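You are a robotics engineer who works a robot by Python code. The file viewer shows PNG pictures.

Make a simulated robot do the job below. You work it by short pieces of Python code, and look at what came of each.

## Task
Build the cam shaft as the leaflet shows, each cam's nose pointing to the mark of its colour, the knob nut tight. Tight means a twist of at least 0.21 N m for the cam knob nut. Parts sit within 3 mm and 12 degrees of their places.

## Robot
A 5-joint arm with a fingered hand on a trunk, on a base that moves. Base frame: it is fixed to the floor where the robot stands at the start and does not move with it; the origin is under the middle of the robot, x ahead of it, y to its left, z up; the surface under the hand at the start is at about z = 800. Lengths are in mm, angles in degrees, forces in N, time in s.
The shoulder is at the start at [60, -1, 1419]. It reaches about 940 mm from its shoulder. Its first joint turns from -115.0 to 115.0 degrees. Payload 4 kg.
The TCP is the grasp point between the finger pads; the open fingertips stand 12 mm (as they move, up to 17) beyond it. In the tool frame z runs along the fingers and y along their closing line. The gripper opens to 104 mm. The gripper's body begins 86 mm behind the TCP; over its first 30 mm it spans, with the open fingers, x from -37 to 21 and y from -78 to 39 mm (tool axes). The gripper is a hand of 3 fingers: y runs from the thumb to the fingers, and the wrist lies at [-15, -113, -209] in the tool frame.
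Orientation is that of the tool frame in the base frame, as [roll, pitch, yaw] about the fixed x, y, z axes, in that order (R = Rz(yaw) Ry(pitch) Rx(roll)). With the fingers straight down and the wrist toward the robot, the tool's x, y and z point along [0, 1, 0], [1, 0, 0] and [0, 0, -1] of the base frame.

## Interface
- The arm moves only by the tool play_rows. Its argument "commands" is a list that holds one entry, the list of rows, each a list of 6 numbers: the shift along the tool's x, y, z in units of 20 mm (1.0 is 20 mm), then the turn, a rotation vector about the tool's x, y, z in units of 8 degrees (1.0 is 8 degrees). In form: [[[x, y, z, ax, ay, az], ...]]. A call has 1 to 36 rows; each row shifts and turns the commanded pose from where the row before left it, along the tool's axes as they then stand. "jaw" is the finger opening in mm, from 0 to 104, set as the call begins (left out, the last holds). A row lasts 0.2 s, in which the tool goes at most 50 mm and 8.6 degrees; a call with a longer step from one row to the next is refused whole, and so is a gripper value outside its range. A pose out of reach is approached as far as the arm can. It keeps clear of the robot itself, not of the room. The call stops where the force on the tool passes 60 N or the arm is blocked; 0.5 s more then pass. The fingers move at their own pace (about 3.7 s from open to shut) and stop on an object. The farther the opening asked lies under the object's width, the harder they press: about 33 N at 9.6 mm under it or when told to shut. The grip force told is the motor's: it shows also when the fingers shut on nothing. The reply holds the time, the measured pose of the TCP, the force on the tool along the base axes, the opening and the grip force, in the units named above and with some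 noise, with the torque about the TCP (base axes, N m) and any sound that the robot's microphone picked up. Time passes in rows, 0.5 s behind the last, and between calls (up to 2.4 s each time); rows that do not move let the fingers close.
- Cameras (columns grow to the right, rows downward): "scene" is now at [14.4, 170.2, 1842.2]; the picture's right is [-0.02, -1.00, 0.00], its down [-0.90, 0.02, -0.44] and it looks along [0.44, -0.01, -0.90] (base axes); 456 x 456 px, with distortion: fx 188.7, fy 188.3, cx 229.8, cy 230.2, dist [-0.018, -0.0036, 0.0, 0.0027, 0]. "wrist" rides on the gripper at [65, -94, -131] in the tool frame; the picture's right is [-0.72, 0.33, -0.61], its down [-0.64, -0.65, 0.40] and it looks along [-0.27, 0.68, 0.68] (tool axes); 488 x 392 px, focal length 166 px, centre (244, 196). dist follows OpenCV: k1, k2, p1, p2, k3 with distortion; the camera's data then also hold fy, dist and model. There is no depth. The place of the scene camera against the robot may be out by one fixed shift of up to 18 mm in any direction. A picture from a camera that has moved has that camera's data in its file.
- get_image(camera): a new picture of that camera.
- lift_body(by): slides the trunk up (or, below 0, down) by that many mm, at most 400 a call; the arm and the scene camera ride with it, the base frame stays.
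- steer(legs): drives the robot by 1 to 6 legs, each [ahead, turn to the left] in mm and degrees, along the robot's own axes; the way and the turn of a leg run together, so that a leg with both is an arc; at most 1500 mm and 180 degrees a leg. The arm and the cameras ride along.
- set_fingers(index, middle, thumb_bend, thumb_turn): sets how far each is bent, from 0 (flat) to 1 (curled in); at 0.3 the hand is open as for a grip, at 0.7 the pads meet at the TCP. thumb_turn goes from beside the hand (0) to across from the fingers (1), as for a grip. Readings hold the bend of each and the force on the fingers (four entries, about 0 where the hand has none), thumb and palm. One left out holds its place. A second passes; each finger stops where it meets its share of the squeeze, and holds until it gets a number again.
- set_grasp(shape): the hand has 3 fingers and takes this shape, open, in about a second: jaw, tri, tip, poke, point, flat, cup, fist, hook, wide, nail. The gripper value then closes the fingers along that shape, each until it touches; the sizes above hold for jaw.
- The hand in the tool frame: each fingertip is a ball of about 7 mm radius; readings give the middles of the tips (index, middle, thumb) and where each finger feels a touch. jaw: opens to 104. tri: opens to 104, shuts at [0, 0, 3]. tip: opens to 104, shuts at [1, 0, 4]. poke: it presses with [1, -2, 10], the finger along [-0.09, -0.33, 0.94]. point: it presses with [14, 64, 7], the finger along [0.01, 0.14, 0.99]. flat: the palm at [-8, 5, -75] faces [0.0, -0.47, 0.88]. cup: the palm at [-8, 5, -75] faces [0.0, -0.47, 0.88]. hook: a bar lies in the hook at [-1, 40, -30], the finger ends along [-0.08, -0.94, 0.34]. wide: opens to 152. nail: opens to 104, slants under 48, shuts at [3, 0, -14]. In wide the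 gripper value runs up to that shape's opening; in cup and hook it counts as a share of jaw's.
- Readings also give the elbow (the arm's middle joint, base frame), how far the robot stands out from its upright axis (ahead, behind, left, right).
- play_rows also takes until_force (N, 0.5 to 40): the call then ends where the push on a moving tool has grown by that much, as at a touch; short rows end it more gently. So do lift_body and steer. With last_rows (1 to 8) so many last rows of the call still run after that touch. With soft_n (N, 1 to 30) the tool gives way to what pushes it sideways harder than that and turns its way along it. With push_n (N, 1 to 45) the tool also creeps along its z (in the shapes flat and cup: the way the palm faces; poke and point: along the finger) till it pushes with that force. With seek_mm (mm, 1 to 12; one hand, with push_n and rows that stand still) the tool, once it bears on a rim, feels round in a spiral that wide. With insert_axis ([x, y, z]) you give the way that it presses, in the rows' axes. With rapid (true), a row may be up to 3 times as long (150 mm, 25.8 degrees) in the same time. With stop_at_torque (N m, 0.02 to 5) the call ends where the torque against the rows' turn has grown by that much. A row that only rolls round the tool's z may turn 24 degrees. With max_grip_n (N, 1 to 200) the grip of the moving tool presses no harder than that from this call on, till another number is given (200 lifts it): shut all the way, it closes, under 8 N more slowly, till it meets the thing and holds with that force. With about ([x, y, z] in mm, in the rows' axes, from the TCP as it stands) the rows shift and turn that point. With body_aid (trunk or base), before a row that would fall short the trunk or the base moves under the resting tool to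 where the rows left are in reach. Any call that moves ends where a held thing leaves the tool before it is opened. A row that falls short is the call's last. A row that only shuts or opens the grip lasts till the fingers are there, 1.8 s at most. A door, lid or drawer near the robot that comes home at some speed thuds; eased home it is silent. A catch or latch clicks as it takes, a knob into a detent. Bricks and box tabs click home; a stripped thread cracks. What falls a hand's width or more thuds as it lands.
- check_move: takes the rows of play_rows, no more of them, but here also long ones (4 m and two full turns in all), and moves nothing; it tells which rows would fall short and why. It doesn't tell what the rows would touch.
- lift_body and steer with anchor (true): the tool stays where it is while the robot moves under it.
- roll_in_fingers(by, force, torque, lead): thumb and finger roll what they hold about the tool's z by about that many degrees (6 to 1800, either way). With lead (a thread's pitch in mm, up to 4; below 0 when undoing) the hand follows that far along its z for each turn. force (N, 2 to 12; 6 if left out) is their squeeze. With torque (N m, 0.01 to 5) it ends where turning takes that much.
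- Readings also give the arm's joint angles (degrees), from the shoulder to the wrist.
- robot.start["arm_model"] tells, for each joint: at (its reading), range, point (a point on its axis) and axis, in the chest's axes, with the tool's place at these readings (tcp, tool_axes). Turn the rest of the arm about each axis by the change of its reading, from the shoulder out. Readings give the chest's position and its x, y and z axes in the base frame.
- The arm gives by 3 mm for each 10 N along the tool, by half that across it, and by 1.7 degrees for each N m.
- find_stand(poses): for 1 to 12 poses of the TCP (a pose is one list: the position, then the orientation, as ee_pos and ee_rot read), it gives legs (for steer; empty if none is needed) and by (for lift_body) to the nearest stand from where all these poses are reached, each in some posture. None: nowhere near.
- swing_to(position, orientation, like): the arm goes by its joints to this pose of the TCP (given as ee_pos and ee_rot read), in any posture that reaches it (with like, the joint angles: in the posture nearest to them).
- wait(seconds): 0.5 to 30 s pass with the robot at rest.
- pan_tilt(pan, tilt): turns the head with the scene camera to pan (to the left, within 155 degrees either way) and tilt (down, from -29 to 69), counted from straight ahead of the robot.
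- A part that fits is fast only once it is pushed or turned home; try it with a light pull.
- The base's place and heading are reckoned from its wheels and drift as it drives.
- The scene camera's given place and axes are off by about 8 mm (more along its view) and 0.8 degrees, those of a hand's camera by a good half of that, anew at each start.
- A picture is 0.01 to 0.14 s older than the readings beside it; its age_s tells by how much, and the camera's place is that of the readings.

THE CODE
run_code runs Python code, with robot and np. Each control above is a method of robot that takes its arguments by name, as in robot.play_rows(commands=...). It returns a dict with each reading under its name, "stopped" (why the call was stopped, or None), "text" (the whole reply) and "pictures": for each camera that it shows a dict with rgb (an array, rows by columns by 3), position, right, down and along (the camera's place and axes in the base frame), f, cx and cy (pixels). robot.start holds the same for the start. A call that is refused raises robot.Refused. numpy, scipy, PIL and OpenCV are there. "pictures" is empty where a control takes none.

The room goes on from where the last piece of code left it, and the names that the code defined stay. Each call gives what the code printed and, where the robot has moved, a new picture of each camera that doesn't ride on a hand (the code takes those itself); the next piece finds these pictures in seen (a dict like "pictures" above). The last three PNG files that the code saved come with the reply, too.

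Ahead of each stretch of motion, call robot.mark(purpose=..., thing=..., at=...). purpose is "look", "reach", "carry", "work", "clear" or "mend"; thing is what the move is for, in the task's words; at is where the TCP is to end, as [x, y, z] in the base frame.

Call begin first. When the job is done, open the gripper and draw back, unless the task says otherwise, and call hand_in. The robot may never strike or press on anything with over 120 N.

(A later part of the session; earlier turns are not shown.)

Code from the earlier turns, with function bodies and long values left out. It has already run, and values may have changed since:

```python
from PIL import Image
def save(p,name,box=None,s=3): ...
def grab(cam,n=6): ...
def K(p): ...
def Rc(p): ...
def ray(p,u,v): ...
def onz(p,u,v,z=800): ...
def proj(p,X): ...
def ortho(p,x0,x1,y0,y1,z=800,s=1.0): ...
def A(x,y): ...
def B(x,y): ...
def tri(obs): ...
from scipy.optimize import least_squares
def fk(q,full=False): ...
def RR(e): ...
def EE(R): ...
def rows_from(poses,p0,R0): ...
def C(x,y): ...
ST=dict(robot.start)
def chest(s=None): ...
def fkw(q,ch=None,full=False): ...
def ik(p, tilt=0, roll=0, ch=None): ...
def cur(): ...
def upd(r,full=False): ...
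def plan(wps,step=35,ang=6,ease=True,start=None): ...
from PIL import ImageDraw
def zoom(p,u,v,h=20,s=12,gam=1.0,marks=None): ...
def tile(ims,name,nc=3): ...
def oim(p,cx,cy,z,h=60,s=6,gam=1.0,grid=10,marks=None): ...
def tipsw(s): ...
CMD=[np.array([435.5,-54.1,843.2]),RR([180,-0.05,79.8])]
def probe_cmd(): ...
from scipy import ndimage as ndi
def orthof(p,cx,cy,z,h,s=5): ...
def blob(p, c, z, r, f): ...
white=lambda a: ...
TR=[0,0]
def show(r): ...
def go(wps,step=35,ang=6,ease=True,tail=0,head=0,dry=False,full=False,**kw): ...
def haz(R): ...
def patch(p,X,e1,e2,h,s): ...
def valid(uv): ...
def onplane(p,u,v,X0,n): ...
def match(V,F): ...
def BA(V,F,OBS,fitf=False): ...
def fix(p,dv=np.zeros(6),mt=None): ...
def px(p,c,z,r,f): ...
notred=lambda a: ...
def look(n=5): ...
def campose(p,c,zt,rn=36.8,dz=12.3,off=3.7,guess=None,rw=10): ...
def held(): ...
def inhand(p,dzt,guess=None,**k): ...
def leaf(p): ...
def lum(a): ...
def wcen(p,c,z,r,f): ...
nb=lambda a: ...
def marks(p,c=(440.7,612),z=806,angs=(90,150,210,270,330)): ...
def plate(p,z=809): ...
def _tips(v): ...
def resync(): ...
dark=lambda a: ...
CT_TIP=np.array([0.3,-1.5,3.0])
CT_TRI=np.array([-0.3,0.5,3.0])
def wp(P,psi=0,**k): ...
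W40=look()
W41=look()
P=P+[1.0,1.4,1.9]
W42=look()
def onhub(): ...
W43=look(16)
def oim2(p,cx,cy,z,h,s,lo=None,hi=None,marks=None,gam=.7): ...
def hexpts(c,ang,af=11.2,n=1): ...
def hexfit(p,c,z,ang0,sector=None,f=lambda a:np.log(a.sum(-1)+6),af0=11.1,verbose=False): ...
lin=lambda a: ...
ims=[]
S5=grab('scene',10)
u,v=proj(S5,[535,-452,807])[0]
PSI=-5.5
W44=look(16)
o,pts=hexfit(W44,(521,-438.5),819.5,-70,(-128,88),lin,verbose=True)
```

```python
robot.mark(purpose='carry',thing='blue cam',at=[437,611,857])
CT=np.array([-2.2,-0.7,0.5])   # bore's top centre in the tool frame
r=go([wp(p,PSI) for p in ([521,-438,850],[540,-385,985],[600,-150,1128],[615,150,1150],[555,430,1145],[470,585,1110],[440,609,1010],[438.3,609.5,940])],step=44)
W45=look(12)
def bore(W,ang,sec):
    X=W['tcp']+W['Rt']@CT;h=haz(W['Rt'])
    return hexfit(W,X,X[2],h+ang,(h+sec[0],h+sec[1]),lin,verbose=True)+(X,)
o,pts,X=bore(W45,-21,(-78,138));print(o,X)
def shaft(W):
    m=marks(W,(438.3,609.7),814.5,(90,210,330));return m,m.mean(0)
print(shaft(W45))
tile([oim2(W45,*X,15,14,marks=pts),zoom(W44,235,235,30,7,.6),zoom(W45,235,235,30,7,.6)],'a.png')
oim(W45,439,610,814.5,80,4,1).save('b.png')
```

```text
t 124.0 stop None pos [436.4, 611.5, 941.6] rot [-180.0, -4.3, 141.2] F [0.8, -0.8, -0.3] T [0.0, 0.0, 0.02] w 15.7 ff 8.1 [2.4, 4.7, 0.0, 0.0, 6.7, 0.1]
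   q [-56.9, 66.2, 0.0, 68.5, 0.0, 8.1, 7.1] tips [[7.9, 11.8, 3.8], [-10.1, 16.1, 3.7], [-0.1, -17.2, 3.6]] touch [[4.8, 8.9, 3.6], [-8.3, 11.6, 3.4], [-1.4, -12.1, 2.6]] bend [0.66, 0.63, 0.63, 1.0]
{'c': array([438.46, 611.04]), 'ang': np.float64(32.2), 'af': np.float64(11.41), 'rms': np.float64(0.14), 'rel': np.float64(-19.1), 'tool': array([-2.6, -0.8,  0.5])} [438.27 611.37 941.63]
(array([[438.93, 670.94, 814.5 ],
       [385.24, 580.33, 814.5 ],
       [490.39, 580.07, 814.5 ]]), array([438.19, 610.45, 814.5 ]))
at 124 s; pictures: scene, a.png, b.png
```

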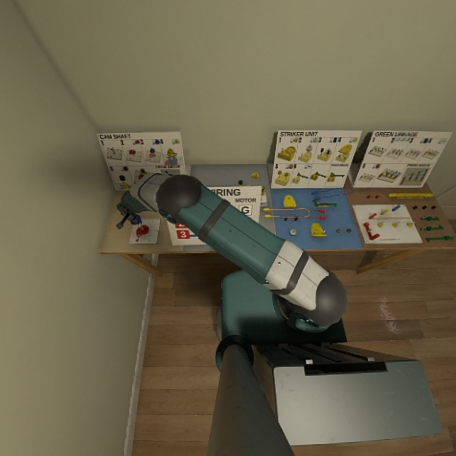

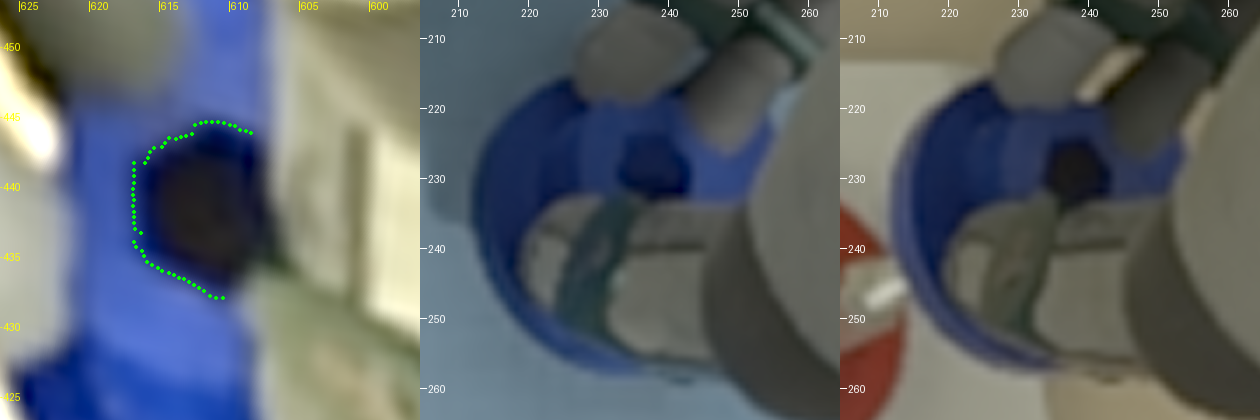

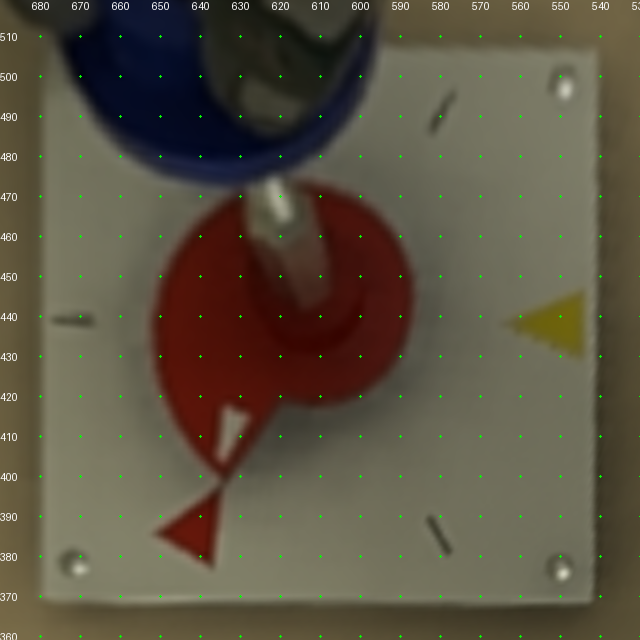

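```python
print(CMD[0]);print(resync())
t=CMD[0]+CMD[1]@CT+[-.2,-.5,0];print(t)
def drop(t,zs,psi,**k):
    poses=[]
    for z in zs:
        w=wp([t[0],t[1],z],psi);poses.append((w[:3],ik(w[:3],w[3],w[4])[1]))
    r=upd(robot.play_rows(commands=[rows_from(poses,*CMD)],**k));TR[:]=w[3:];resync();return r
r=drop(t,[935,930,925,920,915,910]+list(np.arange(906,850,-3.)),PSI,until_force=3.5)
W46=look(8)
print(W46['tcp'],marks(W46,(439,610),814.5,(210,270)))
tile([oim(W46,439,610,814.5,80,4,1),zoom(W46,230,230,40,8,.7)],'a.png')
```

```text
[437.05 611.39 940.66]
(array([437.45, 611.06, 940.81]), array([180.  ,  -4.19, 141.33]))
[438.5  608.66 940.15]
t 129.3 stop stopped in row 24: the force on the tool changed by as much as was asked; the commanded pose now lies on the row's line, as far along as the tool got pos [437.3, 612.5, 862.1] rot [-179.9, -4.2, 141.1] F [-2.2, 0.4, -1.4] T [0.03, 0.02, -0.02] w 15.4 ff 7.6 [2.7, 4.5, 0.1, 0.0, 7.3, 0.0]
   q [-56.9, 77.1, 0.0, 61.1, 0.0, 4.6, 7.0] tips [[7.9, 11.8, 3.8], [-10.1, 16.1, 3.7], [0.8, -17.4, 2.6]] touch [[5.3, 8.2, 3.6], [-8.1, 11.1, 4.4], [-0.8, -11.8, 3.3]] bend [0.66, 0.64, 0.64, 1.0]
   >> stopped in row 24: the force on the tool changed by as much as was asked; the commanded pose now lies on the row's line, as far along as the tool got
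[437.06 612.02 862.6 ] [[385.3  580.07 814.5 ]
 [438.21 549.47 814.5 ]]
at 129 s; pictures: scene, a.png
```

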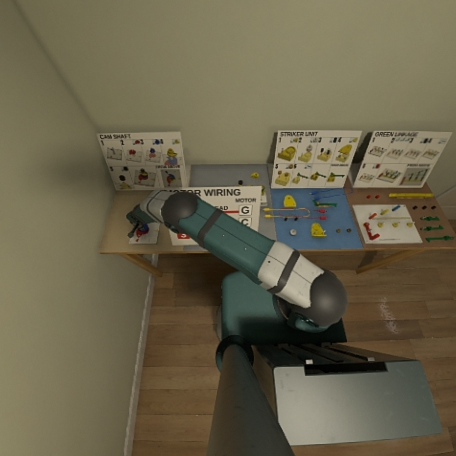

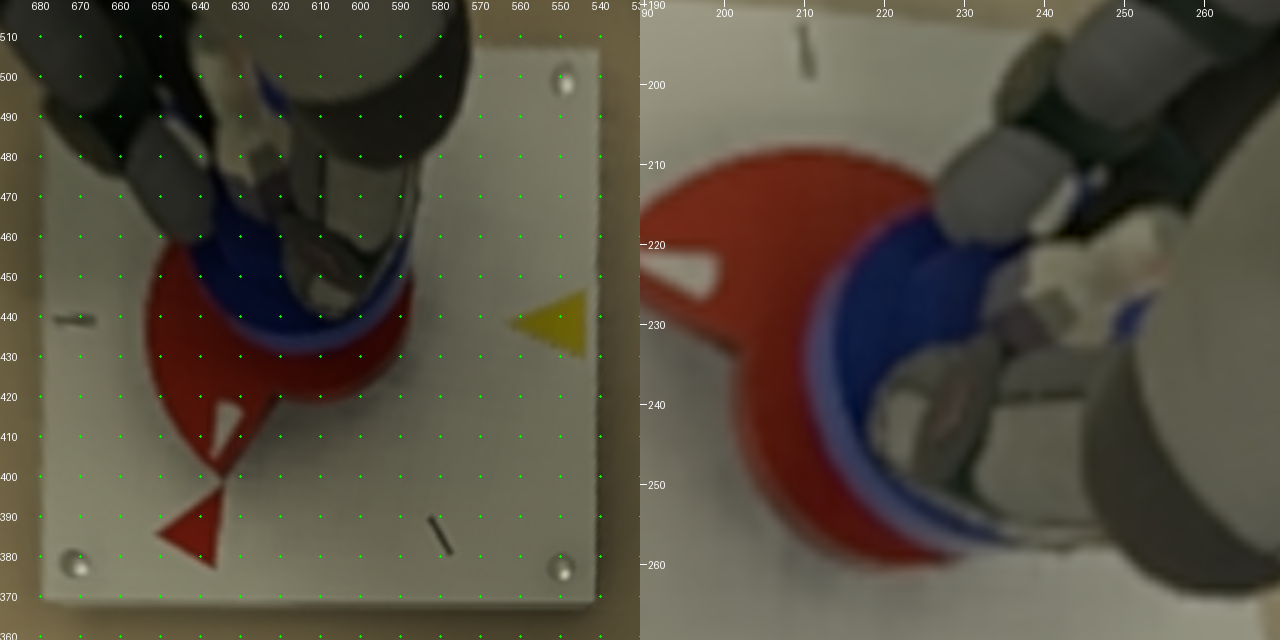

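```python
t=CMD[0]+CMD[1]@CT+[-.7,0,0];print(t)
r=drop(t,list(np.arange(t[2]-1.5,852,-1.5)),PSI,until_force=7)
W47=look(8)
print(W47['tcp'])
tile([oim(W47,439,610,814.5,80,4,1),zoom(W47,230,230,40,8,.7)],'a.png')
```

```text
[437.72 608.92 860.94]
t 131.1 stop stopped in row 5: the force on the tool changed by as much as was asked; the commanded pose now lies on the row's line, as far along as the tool got pos [437.4, 612.9, 858.8] rot [-180.0, -4.2, 141.1] F [-2.5, -0.4, 2.5] T [-0.06, 0.02, 0.0] w 14.3 ff 7.8 [2.3, 4.8, 0.1, 0.1, 8.3, 0.0]
   q [-56.9, 77.8, 0.0, 60.3, 0.0, 4.7, 7.1] tips [[7.9, 11.8, 3.8], [-10.4, 15.3, 3.4], [-0.5, -17.8, 4.8]] touch [[5.4, 6.6, 3.5], [-7.4, 11.1, 3.1], [-2.9, -12.9, 3.8]] bend [0.67, 0.64, 0.65, 1.0]
   >> stopped in row 5: the force on the tool changed by as much as was asked; the commanded pose now lies on the row's line, as far along as the tool got
[437.64 613.23 858.53]
at 131 s; pictures: scene, a.png
```

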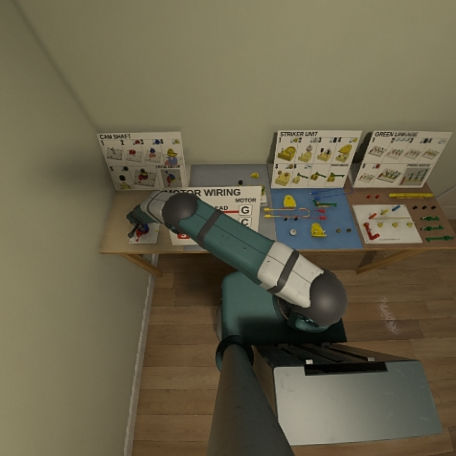

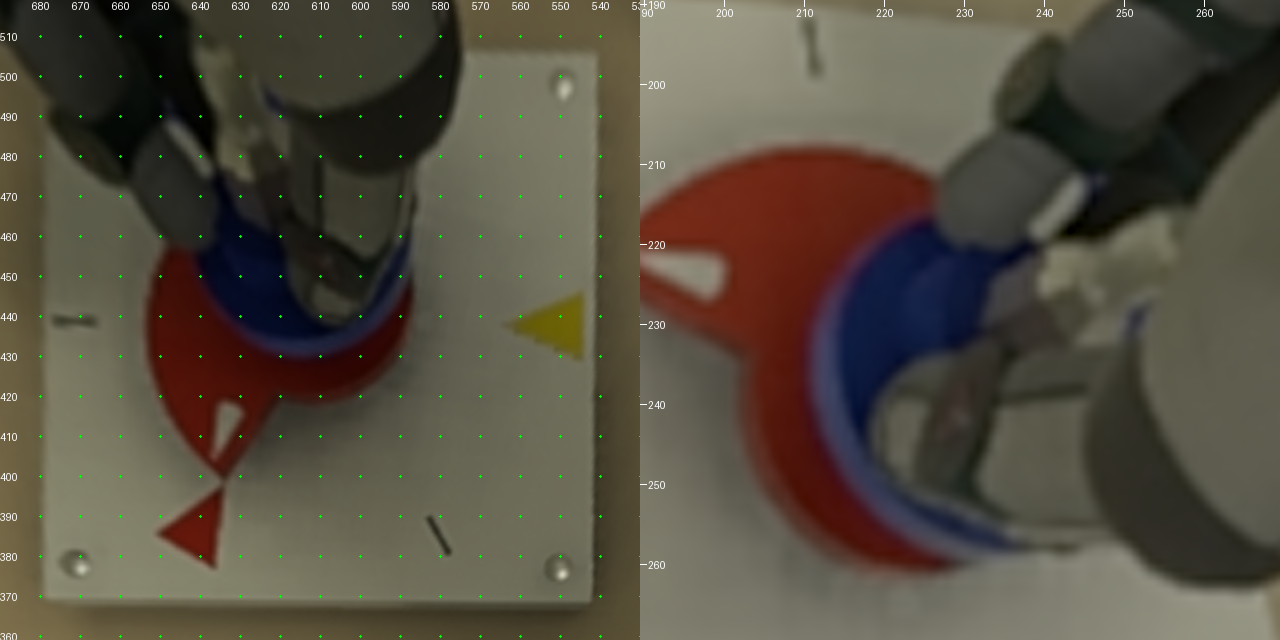

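```python
robot.mark(purpose='clear',thing='blue cam',at=[437,610,945])
t=CMD[0].copy()
r=go([[t[0],t[1],900,*TR],[438,610,950]],step=25,head=2,jaw=60)
W48=look();S6=grab('scene',8)
tile([oim(W48,439,610,845,70,4.5,.8),zoom(W48,200,245,45,7,.7)],'a.png')
oim(S6,780,40,807,110,4,.7,20).save('b.png')
```

```text
t 134.2 stop None pos [438.5, 610.6, 950.4] rot [180.0, -0.2, 147.0] F [-0.8, 0.6, 1.1] T [0.03, 0.02, 0.0] w 58.9 ff 0.0 [0.0, 0.0, 0.0, 0.1, 0.1, 0.1]
   q [-57.1, 65.2, 0.0, 68.6, 0.0, 9.2, 0.1] tips [[8.7, 37.3, 3.4], [-9.0, 36.6, 3.8], [-0.1, -39.1, 3.3]] touch None bend [0.47, 0.47, 0.49, 1.0]
at 134 s; pictures: scene, a.png, b.png
```

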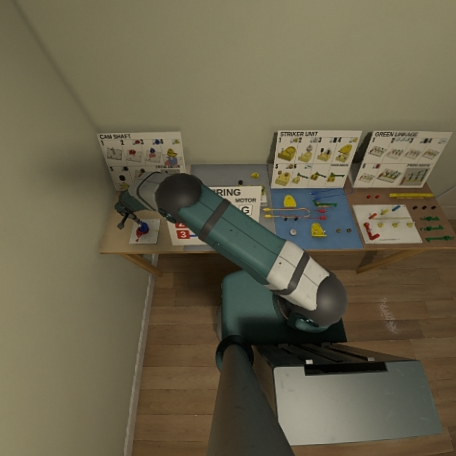

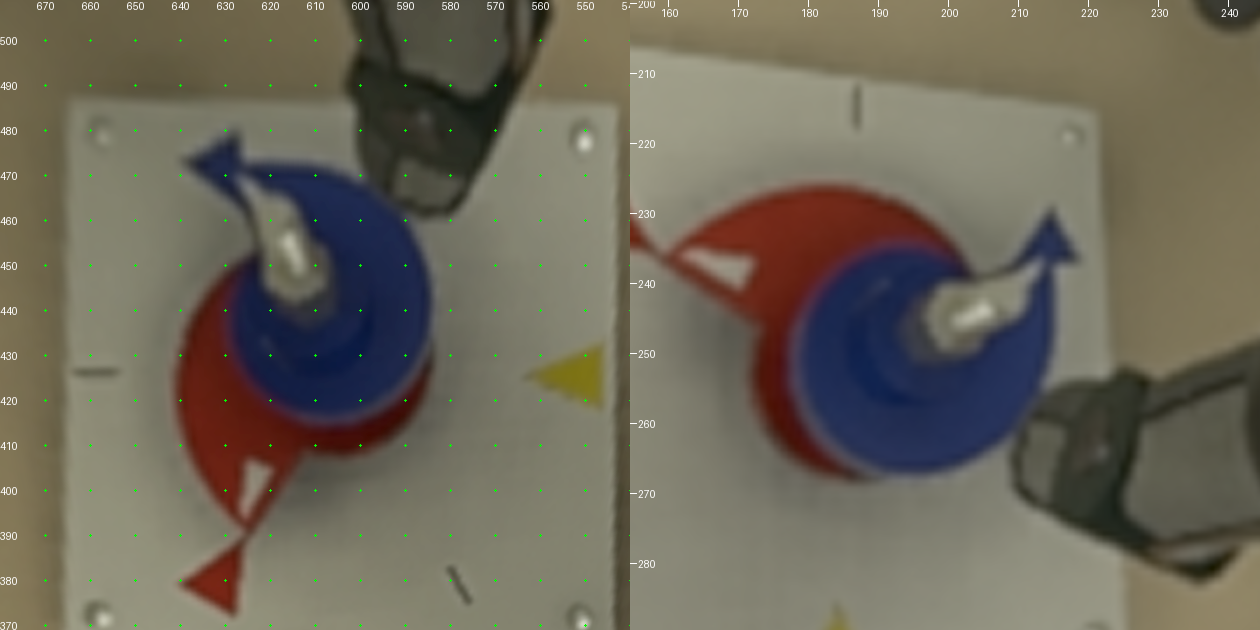

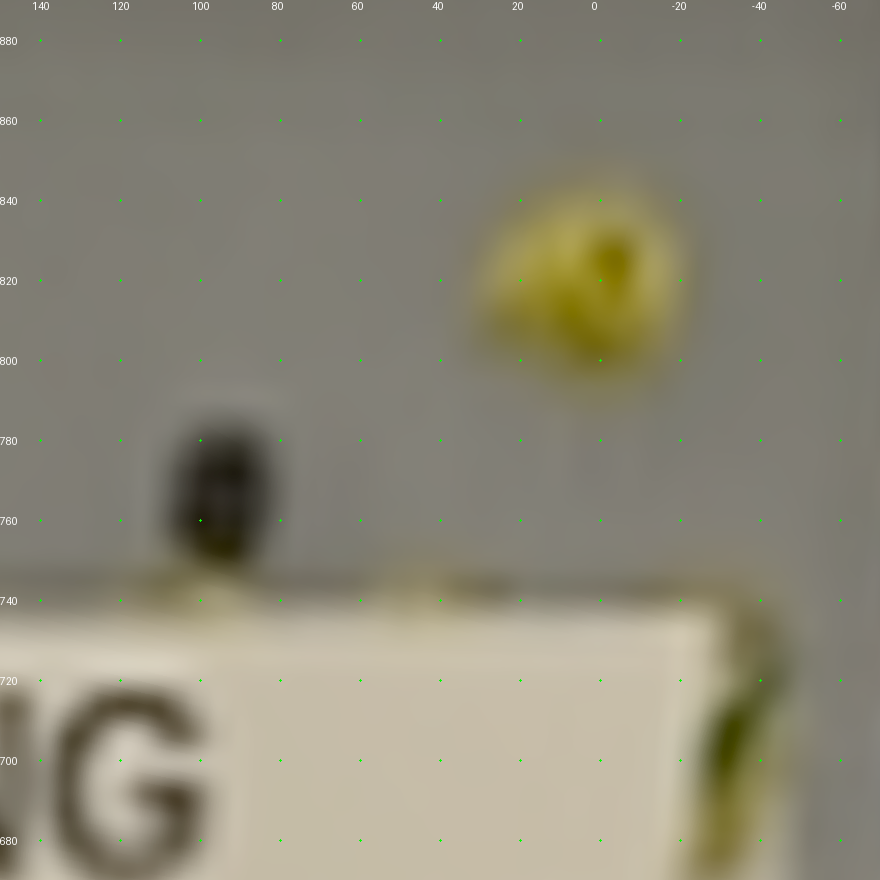

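```python
robot.mark(purpose='reach',thing='yellow cam',at=[802,7,820])
r=go([[445,606,1040],[478,578,1118],[560,430,1140],[665,160,1140],[702,7,1040]],step=44)
W49=look()
r=upd(robot.steer(legs=[[100,0]]));print(ST['robot x, y, heading'],ST['chest position'],ST['chest axes'])
print(resync())
W50=look()
save(W50,'a.png',None,2.5)
tile([oim(W,780,40,807,110,3,.7,20) for W in (W49,W50)],'b.png')
```

```text
t 138.7 stop None pos [703.3, 9.2, 1040.7] rot [-179.8, -0.2, 89.4] F [0.8, -0.8, -0.4] T [0.01, -0.01, -0.03] w 58.9 ff 0.0 [0.0, 0.1, 0.1, 0.0, 0.0, 0.0]
   q [0.5, 44.5, 0.0, 93.1, 0.0, 5.6, 0.2] tips [[8.7, 37.3, 3.4], [-9.0, 36.6, 3.8], [-0.1, -39.1, 3.3]] touch None bend [0.47, 0.47, 0.49, 1.0]
t 143.1 stop stopped in leg 1: the robot was blocked (the scanner: something stands in the base's way); the commanded pose is now the measured one pos [783.8, 8.3, 1039.6] rot [-179.9, -0.2, 89.4] F [-0.5, 0.2, 0.2] T [0.02, -0.01, -0.01] w 58.9 ff 0.0 [0.0, 0.0, 0.0, 0.0, 0.0, 0.0]
   q [0.5, 44.4, 0.0, 93.2, 0.0, 5.5, 0.2] tips [[8.7, 37.3, 3.4], [-9.0, 36.6, 3.8], [-0.1, -39.1, 3.3]] touch None bend [0.47, 0.47, 0.49, 1.0]
   >> stops so far: 1
   >> stopped in leg 1: the robot was blocked (the scanner: something stands in the base's way); the commanded pose is now the measured one
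[78.7, 1.7, -0.0] [79.6, -2.2, 1270.0] [[1.0, 0.0004, -0.0001], [-0.0004, 1.0, -0.0001], [0.0001, 0.0001, 1.0]]
(array([ 783.14,    8.71, 1039.92]), array([-179.89,   -0.1 ,   89.43]))
at 143 s; pictures: scene, a.png, b.png
```

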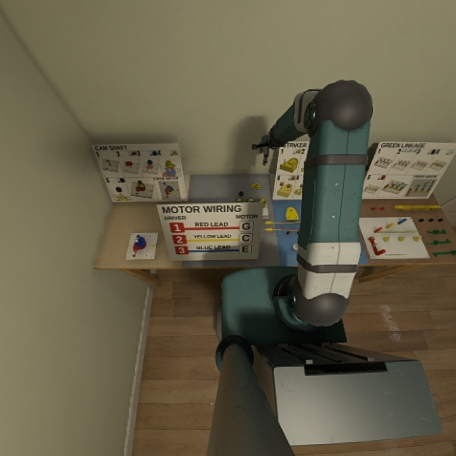

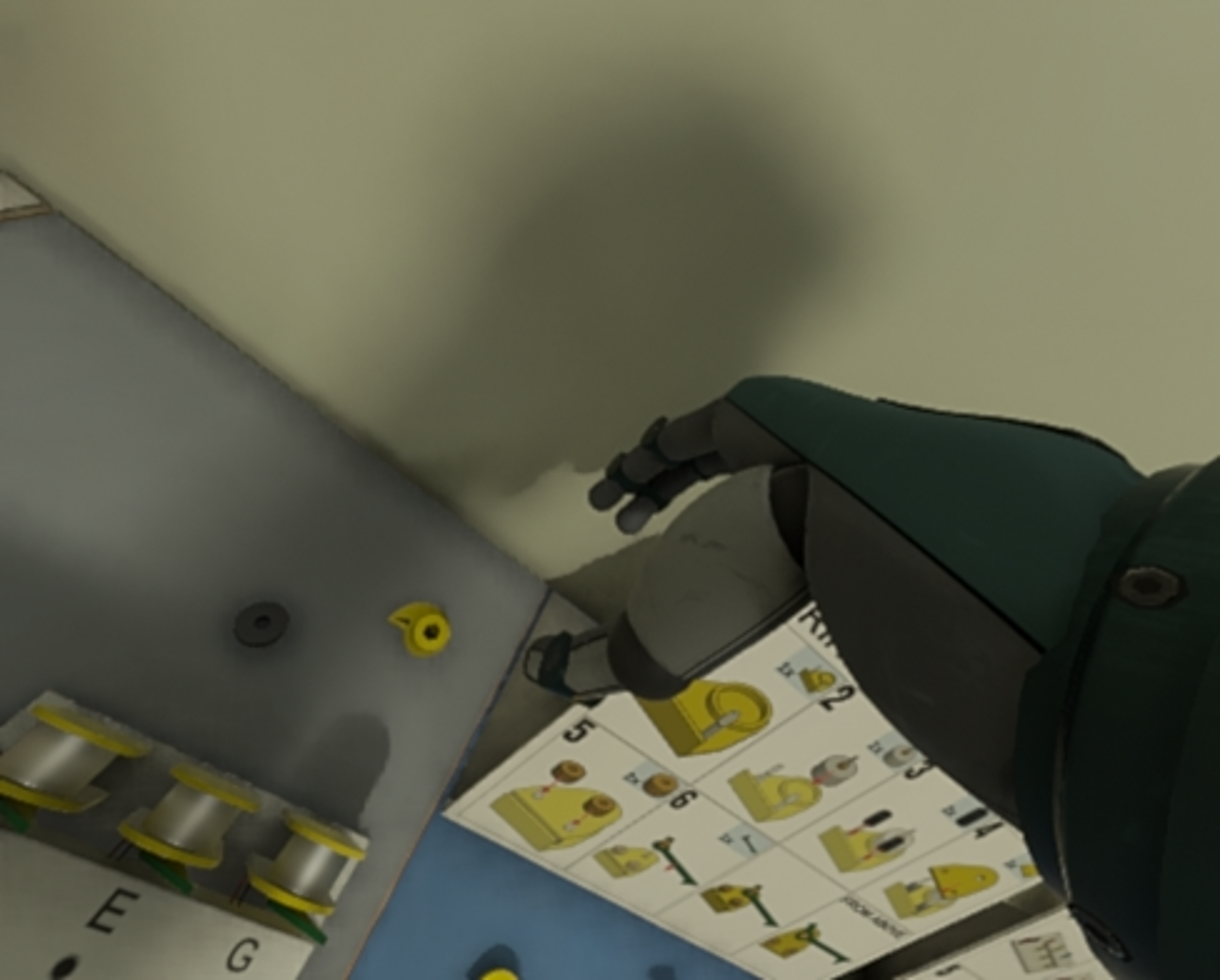

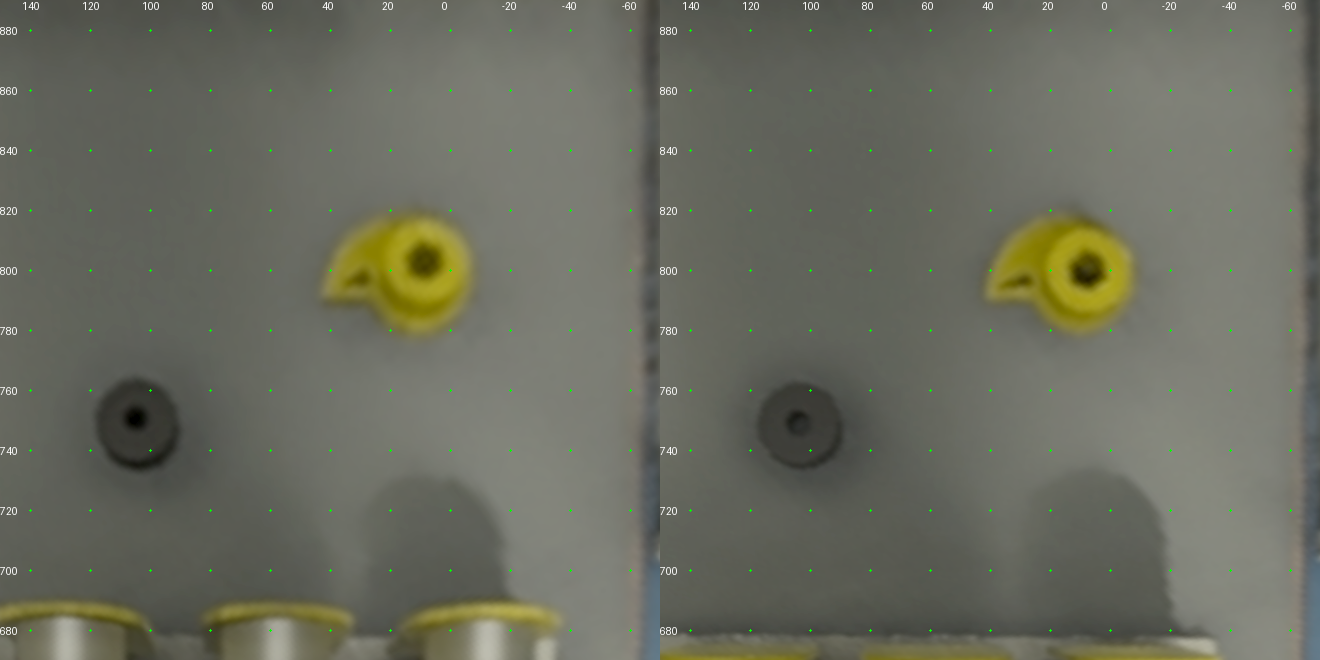

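```python
def ypose(p,c,zt,guess=None):
    h,a,hx=blob(p,c,zt,9.5,dark)
    out=dict(c=h,af=np.sqrt(a/.866),hex=hx+30,tool=p['Rt'].T@(h-p['tcp']),haz=haz(p['Rt']),pinch=p['tcp']+p['Rt']@CT)
    if guess is not None:
        g=np.radians(guess-7);n=wcen(p,h[:2]+20*np.array([np.cos(g),np.sin(g)]),zt-12.3,6,lambda a:-a[...,0])
        out['mark']=np.degrees(np.arctan2(n[1]-h[1],n[0]-h[0]));out['rn']=np.linalg.norm((n-h)[:2])
    return {k:np.round(v,1).tolist() for k,v in out.items()}
CT=CT_TIP
c=ypose(W50,(797,10),819.5,102);print(c)
P=np.array([c['c'][0],c['c'][1],816.3])
upd(robot.set_grasp(shape='tip'))
r=go([wp(P+[0,0,110]),wp(P+[0,0,18])],step=36,jaw=38,max_grip_n=6)
W51=look();c=ypose(W51,P,819.5,102);print(c)
oim(W51,*P[:2],807,50,6,.7).save('a.png')
```

```text
{'c': [796.1, 9.8, 819.5], 'af': 9.9, 'hex': 37.9, 'tool': [1.4, 13.0, 220.5], 'haz': -0.6, 'pinch': [782.0, 8.3, 1037.0], 'mark': 90.1, 'rn': 19.9}
t 144.0 stop None pos [783.8, 8.2, 1039.6] rot [-179.9, -0.2, 89.4] F [0.8, -0.1, -0.1] T [0.0, 0.01, 0.02] w 90.6 ff 0.0 [0.1, 0.0, 0.1, 0.1, 0.1, 0.0]
   q [0.5, 44.4, 0.0, 93.3, 0.0, 5.5, 0.2] tips [[0.1, 57.5, 2.3], [-9.3, -2.9, -45.4], [0.6, -59.4, 1.7]] touch None bend [0.32, 0.92, 0.34, 0.98]
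   >> stops so far: 1
t 147.0 stop None pos [797.7, 11.5, 836.5] rot [-179.8, -0.3, 89.5] F [0.1, -0.3, 1.4] T [0.0, -0.02, 0.0] w 38.6 ff 0.0 [0.1, 0.0, 0.0, 0.0, 0.0, 0.0]
   q [0.3, 72.8, 0.0, 77.2, 0.0, -6.8, 0.3] tips [[0.2, 25.6, 3.5], [-9.3, -4.1, -47.6], [0.1, -26.9, 3.6]] touch None bend [0.55, 0.93, 0.56, 1.0]
   >> stops so far: 1
{'c': [795.3, 10.9, 819.5], 'af': 10.2, 'hex': 36.9, 'tool': [-0.1, -2.6, 17.8], 'haz': -0.5, 'pinch': [796.5, 11.3, 834.3], 'mark': 87.6, 'rn': 19.0}
at 147 s; pictures: scene, a.png
```

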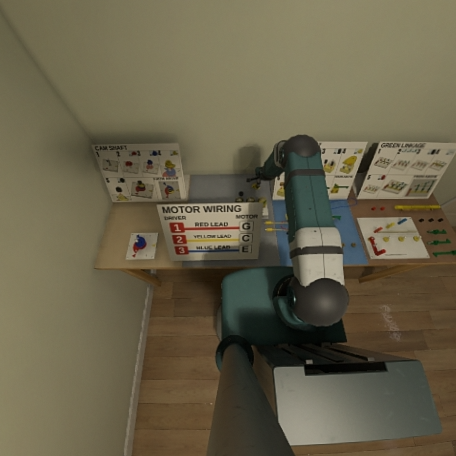

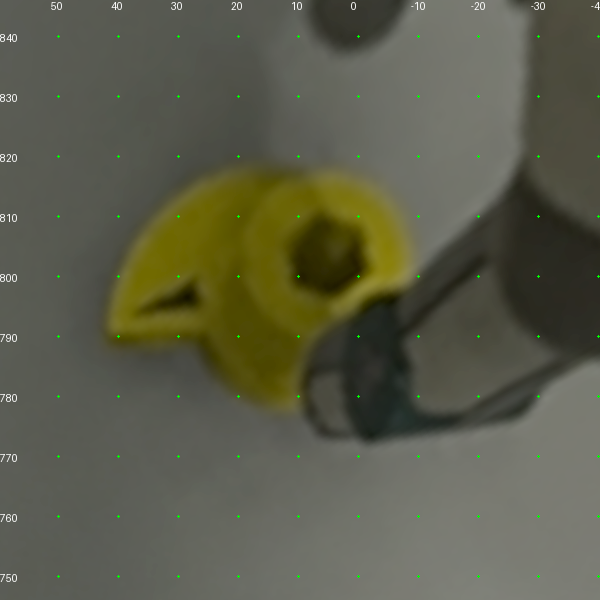

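```python
print(resync())
P=CMD[0]+CMD[1]@CT+[-.8,-.3,-18.3]
r=go([wp(P)],step=8)
W52=look();print(ypose(W52,P,819.5,97),hexfit(W52,(795.8,10.8),819.5,97,(-120,130),lin))
robot.mark(purpose='work',thing='yellow cam',at=list(map(float,wp(P)[:3])))
r=upd(robot.roll_in_fingers(by=-30,force=3))
W53=look()
tile([oim(W52,*P[:2],807,50,6,.7),oim(W53,*P[:2],807,50,6,.7)],'a.png')
print(ypose(W53,P,819.5,127))
```

```text
(array([797.51,   9.52, 837.44]), array([-179.98,   -0.01,   89.71]))
t 148.2 stop None pos [796.4, 10.7, 818.3] rot [-179.8, -0.3, 89.5] F [0.2, 0.6, 0.2] T [-0.01, -0.04, 0.03] w 38.7 ff 0.1 [0.0, 0.0, 0.0, 0.0, 0.1, 0.0]
   q [0.3, 75.4, 0.0, 75.3, 0.0, -7.5, 0.3] tips [[0.2, 25.6, 3.5], [-9.3, -4.1, -47.6], [0.1, -26.9, 3.6]] touch None bend [0.55, 0.93, 0.56, 1.0]
   >> stops so far: 1
{'c': [794.5, 11.3, 819.5], 'af': 11.1, 'hex': 37.8, 'tool': [0.5, -1.9, -0.2], 'haz': -0.5, 'pinch': [794.9, 11.1, 816.3], 'mark': 88.6, 'rn': 19.1} {'c': array([794.86,  11.03]), 'ang': np.float64(99.7), 'af': np.float64(12.03), 'rms': np.float64(0.14), 'rel': np.float64(100.2), 'tool': array([ 0.2, -1.5, -0.2])}
t 155.5 stop None pos [796.6, 10.6, 818.6] rot [-179.9, -0.3, 89.5] F [0.8, -0.2, 1.3] T [0.0, -0.02, 0.01] w 33.4 ff 0.1 [0.0, 0.0, 0.0, 0.0, 0.0, 0.1]
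   q [0.3, 75.3, 0.0, 75.3, 0.0, -7.5, 0.3] tips [[1.3, 22.7, 4.4], [-8.9, -3.0, -46.2], [0.3, -23.4, 3.1]] touch None bend [0.57, 0.92, 0.58, 1.0]
   >> mean force: [0.0, 0.02, 0.02]
   >> stops so far: 1
   >> fingers rolled: -27.0
   >> strokes: 2
{'c': [792.5, 15.9, 819.5], 'af': 13.0, 'hex': 23.1, 'tool': [5.1, -4.1, 0.2], 'haz': -0.5, 'pinch': [795.1, 11.0, 816.6], 'mark': 130.5, 'rn': 11.0}
at 155 s; pictures: scene, a.png
```

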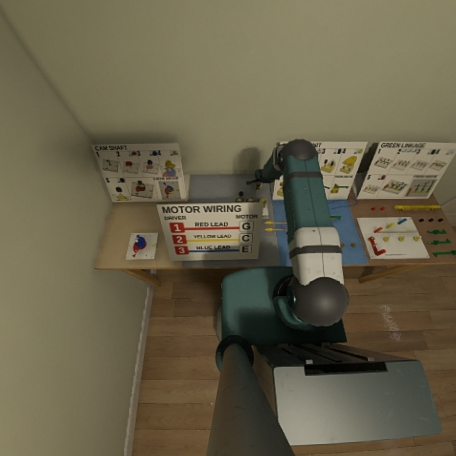

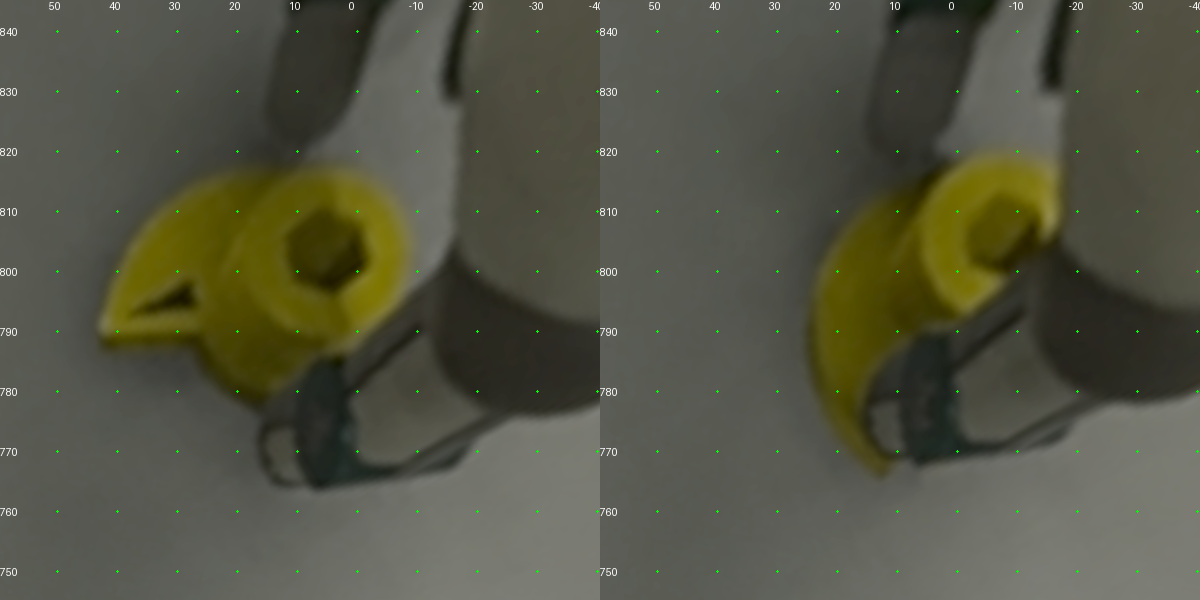

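```python
X=onz(W53,*proj(W53,[806,-8.5,807])[0],819.5);print(X)
o=hexfit(W53,X,819.5,158,(-40,200),lin);print(o)
d=np.r_[o['c'],0]-np.r_[(W53['tcp']+W53['Rt']@CT)[:2],0]+[0,-4.5,0];print(d)
print(resync())
P=CMD[0]+CMD[1]@CT+d
r=go([wp(P)],step=8,jaw=38)
W54=look();o=hexfit(W54,X,819.5,158,(-120,130),lin);print(o)
oim(W54,*P[:2],807,50,6,.7).save('a.png')
```

```text
[797.26  -1.38 819.5 ]
{'c': array([797.21,  -0.88]), 'ang': np.float64(159.2), 'af': np.float64(11.79), 'rms': np.float64(0.38), 'rel': np.float64(159.7), 'tool': array([-11.6,   0.7,   0.1])}
[  2.14 -16.42   0.  ]
(array([796.83,   8.96, 819.51]), array([180.  ,   0.  ,  89.68]))
t 156.9 stop None pos [798.7, -7.3, 820.6] rot [-179.8, 0.2, 88.4] F [0.2, 0.4, 0.3] T [-0.04, 0.01, -0.03] w 38.5 ff 0.0 [0.0, 0.0, 0.1, 0.1, 0.0, 0.0]
   q [1.8, 75.5, 0.0, 74.7, 0.0, -7.0, -0.3] tips [[0.5, 26.2, 3.9], [-8.7, -4.0, -47.0], [0.8, -27.0, 3.0]] touch None bend [0.55, 0.93, 0.56, 1.0]
   >> stops so far: 1
{'c': array([798.22,  -2.49]), 'ang': np.float64(158.4), 'af': np.float64(11.95), 'rms': np.float64(0.15), 'rel': np.float64(159.8), 'tool': array([ 5.1, -1.1,  1.4])}
at 157 s; pictures: scene, a.png
```

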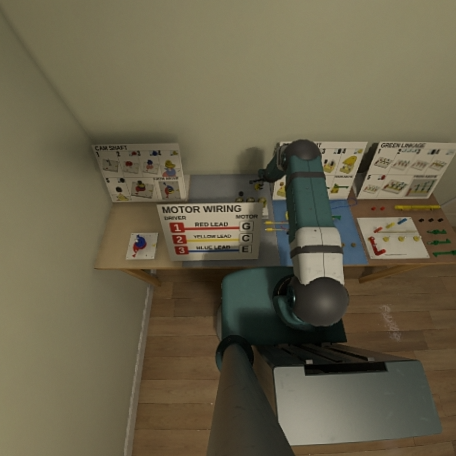

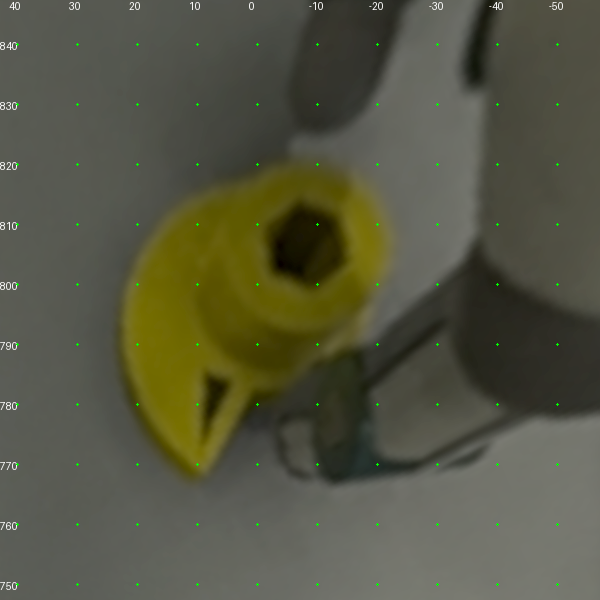

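```python
P=P+[0,2.3,-1.3]
r=go([wp(P)],ease=False)
r=upd(robot.roll_in_fingers(by=-28,force=3))
W55=look()
oim(W55,*P[:2],807,50,6,.7).save('a.png')
```

```text
t 157.3 stop None pos [798.2, -5.6, 818.7] rot [-179.8, 0.2, 88.4] F [-0.3, 0.2, 0.2] T [-0.06, -0.03, 0.02] w 38.5 ff 0.0 [0.0, 0.0, 0.0, 0.0, 0.1, 0.1]
   q [1.7, 75.7, 0.0, 74.7, 0.0, -7.3, -0.2] tips [[0.5, 26.2, 3.9], [-8.7, -4.0, -47.0], [0.8, -27.0, 3.0]] touch None bend [0.55, 0.93, 0.56, 1.0]
   >> stops so far: 1
t 164.6 stop None pos [798.0, -5.6, 818.8] rot [-179.8, 0.1, 88.4] F [0.3, -0.5, 0.9] T [0.0, 0.01, 0.0] w 30.5 ff 0.1 [0.1, 0.0, 0.0, 0.0, 0.4, 0.0]
   q [1.7, 75.7, 0.0, 74.7, 0.0, -7.2, -0.2] tips [[0.6, 21.6, 4.1], [-8.6, -3.3, -44.7], [-0.9, -23.4, 3.2]] touch [None, None, [1.7, -27.1, 12.4]] bend [0.58, 0.92, 0.58, 1.0]
   >> mean force: [-0.03, 0.01, -0.13]
   >> stops so far: 1
   >> fingers rolled: -26.0
   >> strokes: 2
at 165 s; pictures: scene, a.png
```

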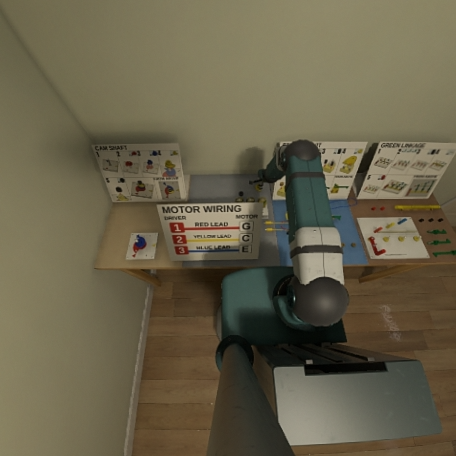

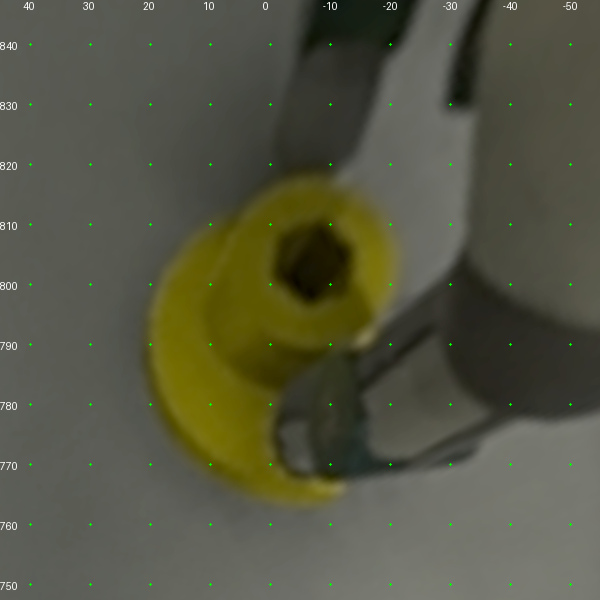

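```python
X=onz(W55,*proj(W55,[804,-7.3,807])[0],819.5);print(X)
o=hexfit(W55,X,819.5,200,None,lin);print(o,ypose(W55,X,819.5))
CT=CT_TRI
for p in ([438.3,610,880],[*o['c'],816]):
    w=wp(p);print(haz(ik(w[:3])[1]),ik(w[:3])[0])
```

```text
[795.55  -1.4  819.5 ]
{'c': array([795.31,  -1.16]), 'ang': np.float64(199.2), 'af': np.float64(11.87), 'rms': np.float64(0.2), 'rel': np.float64(200.7), 'tool': array([ 3.9, -2.4, -1.3])} {'c': [795.2, -1.1, 819.5], 'af': 10.5, 'hex': 19.0, 'tool': [4.0, -2.6, -1.3], 'haz': -1.6, 'pinch': [796.1, -4.8, 815.2]}
62.75405756848336 [-62.73  68.72   0.    75.6    0.    -1.3    0.  ]
-1.1908750304497815 [ 1.22 75.17  0.   75.98  0.   -8.14  0.  ]
at 165 s; pictures: none, as the robot has not moved
```

```python
print(resync())
robot.mark(purpose='reach',thing='yellow cam',at=[795,-1,819])
P=np.array([795.5,-1.0,816.0])
P0=CMD[0]+CMD[1]@CT
r=go([wp(P0+[0,0,10]),wp(P+[0,0,20])],step=10)
upd(robot.set_grasp(shape='tri'))
W56=look();o=hexfit(W56,P,819.5,200,None,lin);print(o)
d=np.r_[o['c']-(W56['tcp']+W56['Rt']@CT)[:2],0];print(d)
assert np.linalg.norm(d)<5
P=P+d
r=go([wp(P)],step=5,jaw=42,max_grip_n=10)
W57=look();o=hexfit(W57,P,819.5,200,None,lin);print(o)
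tile([oim(W,*P[:2],807,50,6,.7) for W in (W56,W57)],'a.png')
```

```text
(array([798.67,  -4.77, 818.19]), array([180.  ,   0.  ,  88.45]))
t 165.9 stop None pos [795.1, -0.6, 839.0] rot [-179.9, -0.1, 88.6] F [-0.6, -0.8, 0.2] T [0.01, 0.05, -0.01] w 30.5 ff 0.0 [0.1, 0.1, 0.0, 0.0, 0.1, 0.0]
   q [1.3, 72.2, 0.0, 78.3, 0.0, -7.4, 0.1] tips [[0.1, 23.0, 3.8], [-7.7, -3.6, -47.5], [0.2, -22.7, 2.6]] touch None bend [0.57, 0.93, 0.58, 1.0]
   >> stops so far: 1
t 166.8 stop None pos [795.3, -0.7, 839.1] rot [-179.8, 0.0, 88.6] F [1.1, -0.6, 0.2] T [0.02, -0.02, 0.01] w 95.4 ff 0.1 [0.0, 0.1, 0.0, 0.0, 0.0, 0.1]
   q [1.3, 72.2, 0.0, 78.3, 0.0, -7.3, 0.1] tips [[8.2, 57.4, 3.3], [-9.2, 54.8, 3.2], [0.0, -57.2, 1.9]] touch None bend [0.32, 0.33, 0.33, 0.98]
   >> stops so far: 1
{'c': array([795.94,  -2.07]), 'ang': np.float64(199.2), 'af': np.float64(12.07), 'rms': np.float64(0.18), 'rel': np.float64(200.5), 'tool': array([-0.8,  1.3, 19.1])}
[ 0.72 -0.52  0.  ]
t 168.7 stop None pos [795.4, -1.6, 817.1] rot [-179.8, 0.0, 88.6] F [0.3, -0.5, -0.4] T [-0.03, 0.02, -0.01] w 41.3 ff 0.0 [0.0, 0.0, 0.0, 0.0, 0.1, 0.1]
   q [1.3, 75.5, 0.0, 75.4, 0.0, -7.7, 0.1] tips [[8.8, 27.0, 3.3], [-9.2, 26.9, 3.5], [-0.4, -28.7, 3.0]] touch None bend [0.55, 0.55, 0.54, 1.0]
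   >> stops so far: 1
{'c': array([795.47,  -1.87]), 'ang': np.float64(198.6), 'af': np.float64(12.16), 'rms': np.float64(0.14), 'rel': np.float64(200.0), 'tool': array([-0.4,  0.3, -1.6])}
at 169 s; pictures: scene, a.png
```

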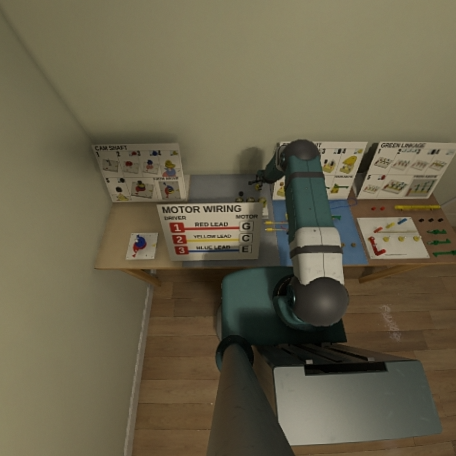

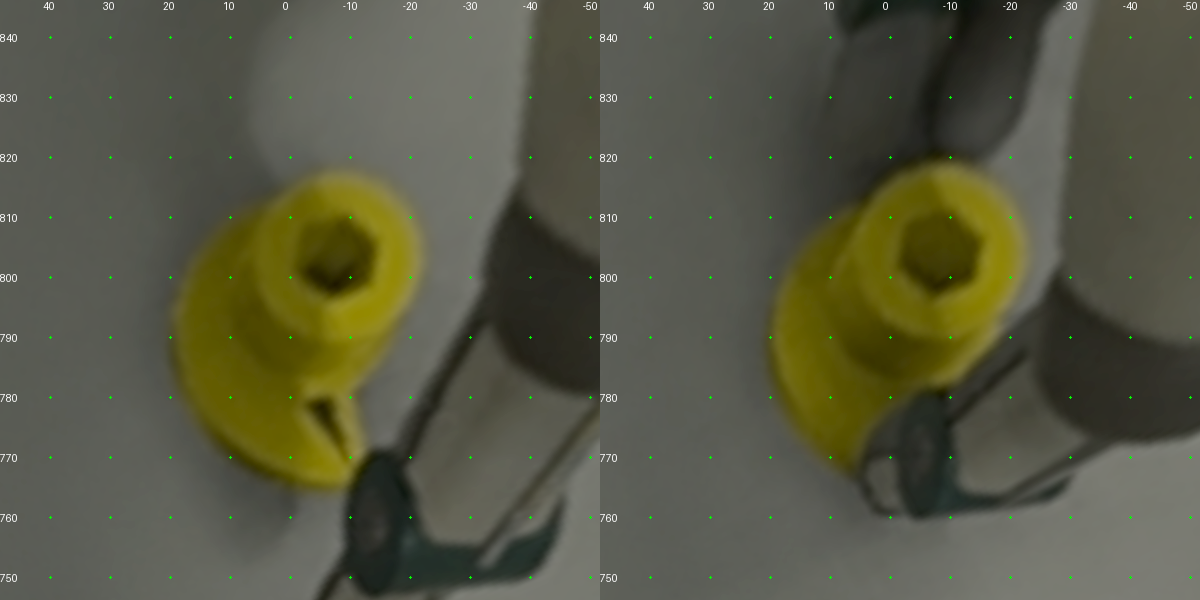

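```python
P=P+[0,0,1.8]
r=go([wp(P)],ease=False,tail=6,jaw=0,max_grip_n=10)
W58=look(12);o,pts=hexfit(W58,P,819.5,205,(-80,138),lin,verbose=True);print(o,W58['tcp'])
tile([oim(W58,*P[:2],807,50,6,.7),oim2(W58,*P[:2],819.5,15,20,marks=pts)],'a.png')
```

```text
t 170.5 stop None pos [795.8, -1.1, 820.3] rot [-179.9, 0.0, 88.6] F [-0.1, -0.8, 1.2] T [0.01, -0.01, -0.01] w 17.3 ff 7.6 [3.5, 4.1, 0.0, 0.1, 6.9, 0.0]
   q [1.3, 75.1, 0.0, 75.7, 0.0, -7.7, 0.1] tips [[7.4, 15.4, 4.4], [-8.5, 17.1, 3.6], [0.5, -18.3, 2.5]] touch [[5.6, 11.1, 5.0], [-5.2, 13.2, 3.7], [1.6, -13.4, 3.9]] bend [0.63, 0.62, 0.63, 1.0]
   >> mean force: [-0.21, 0.03, 0.41]
   >> stops so far: 1
{'c': array([795.99,  -1.43]), 'ang': np.float64(200.3), 'af': np.float64(12.17), 'rms': np.float64(0.22), 'rel': np.float64(201.7), 'tool': array([0.1, 0.7, 0.8])} [795.25  -1.49 820.31]
at 171 s; pictures: scene, a.png
```

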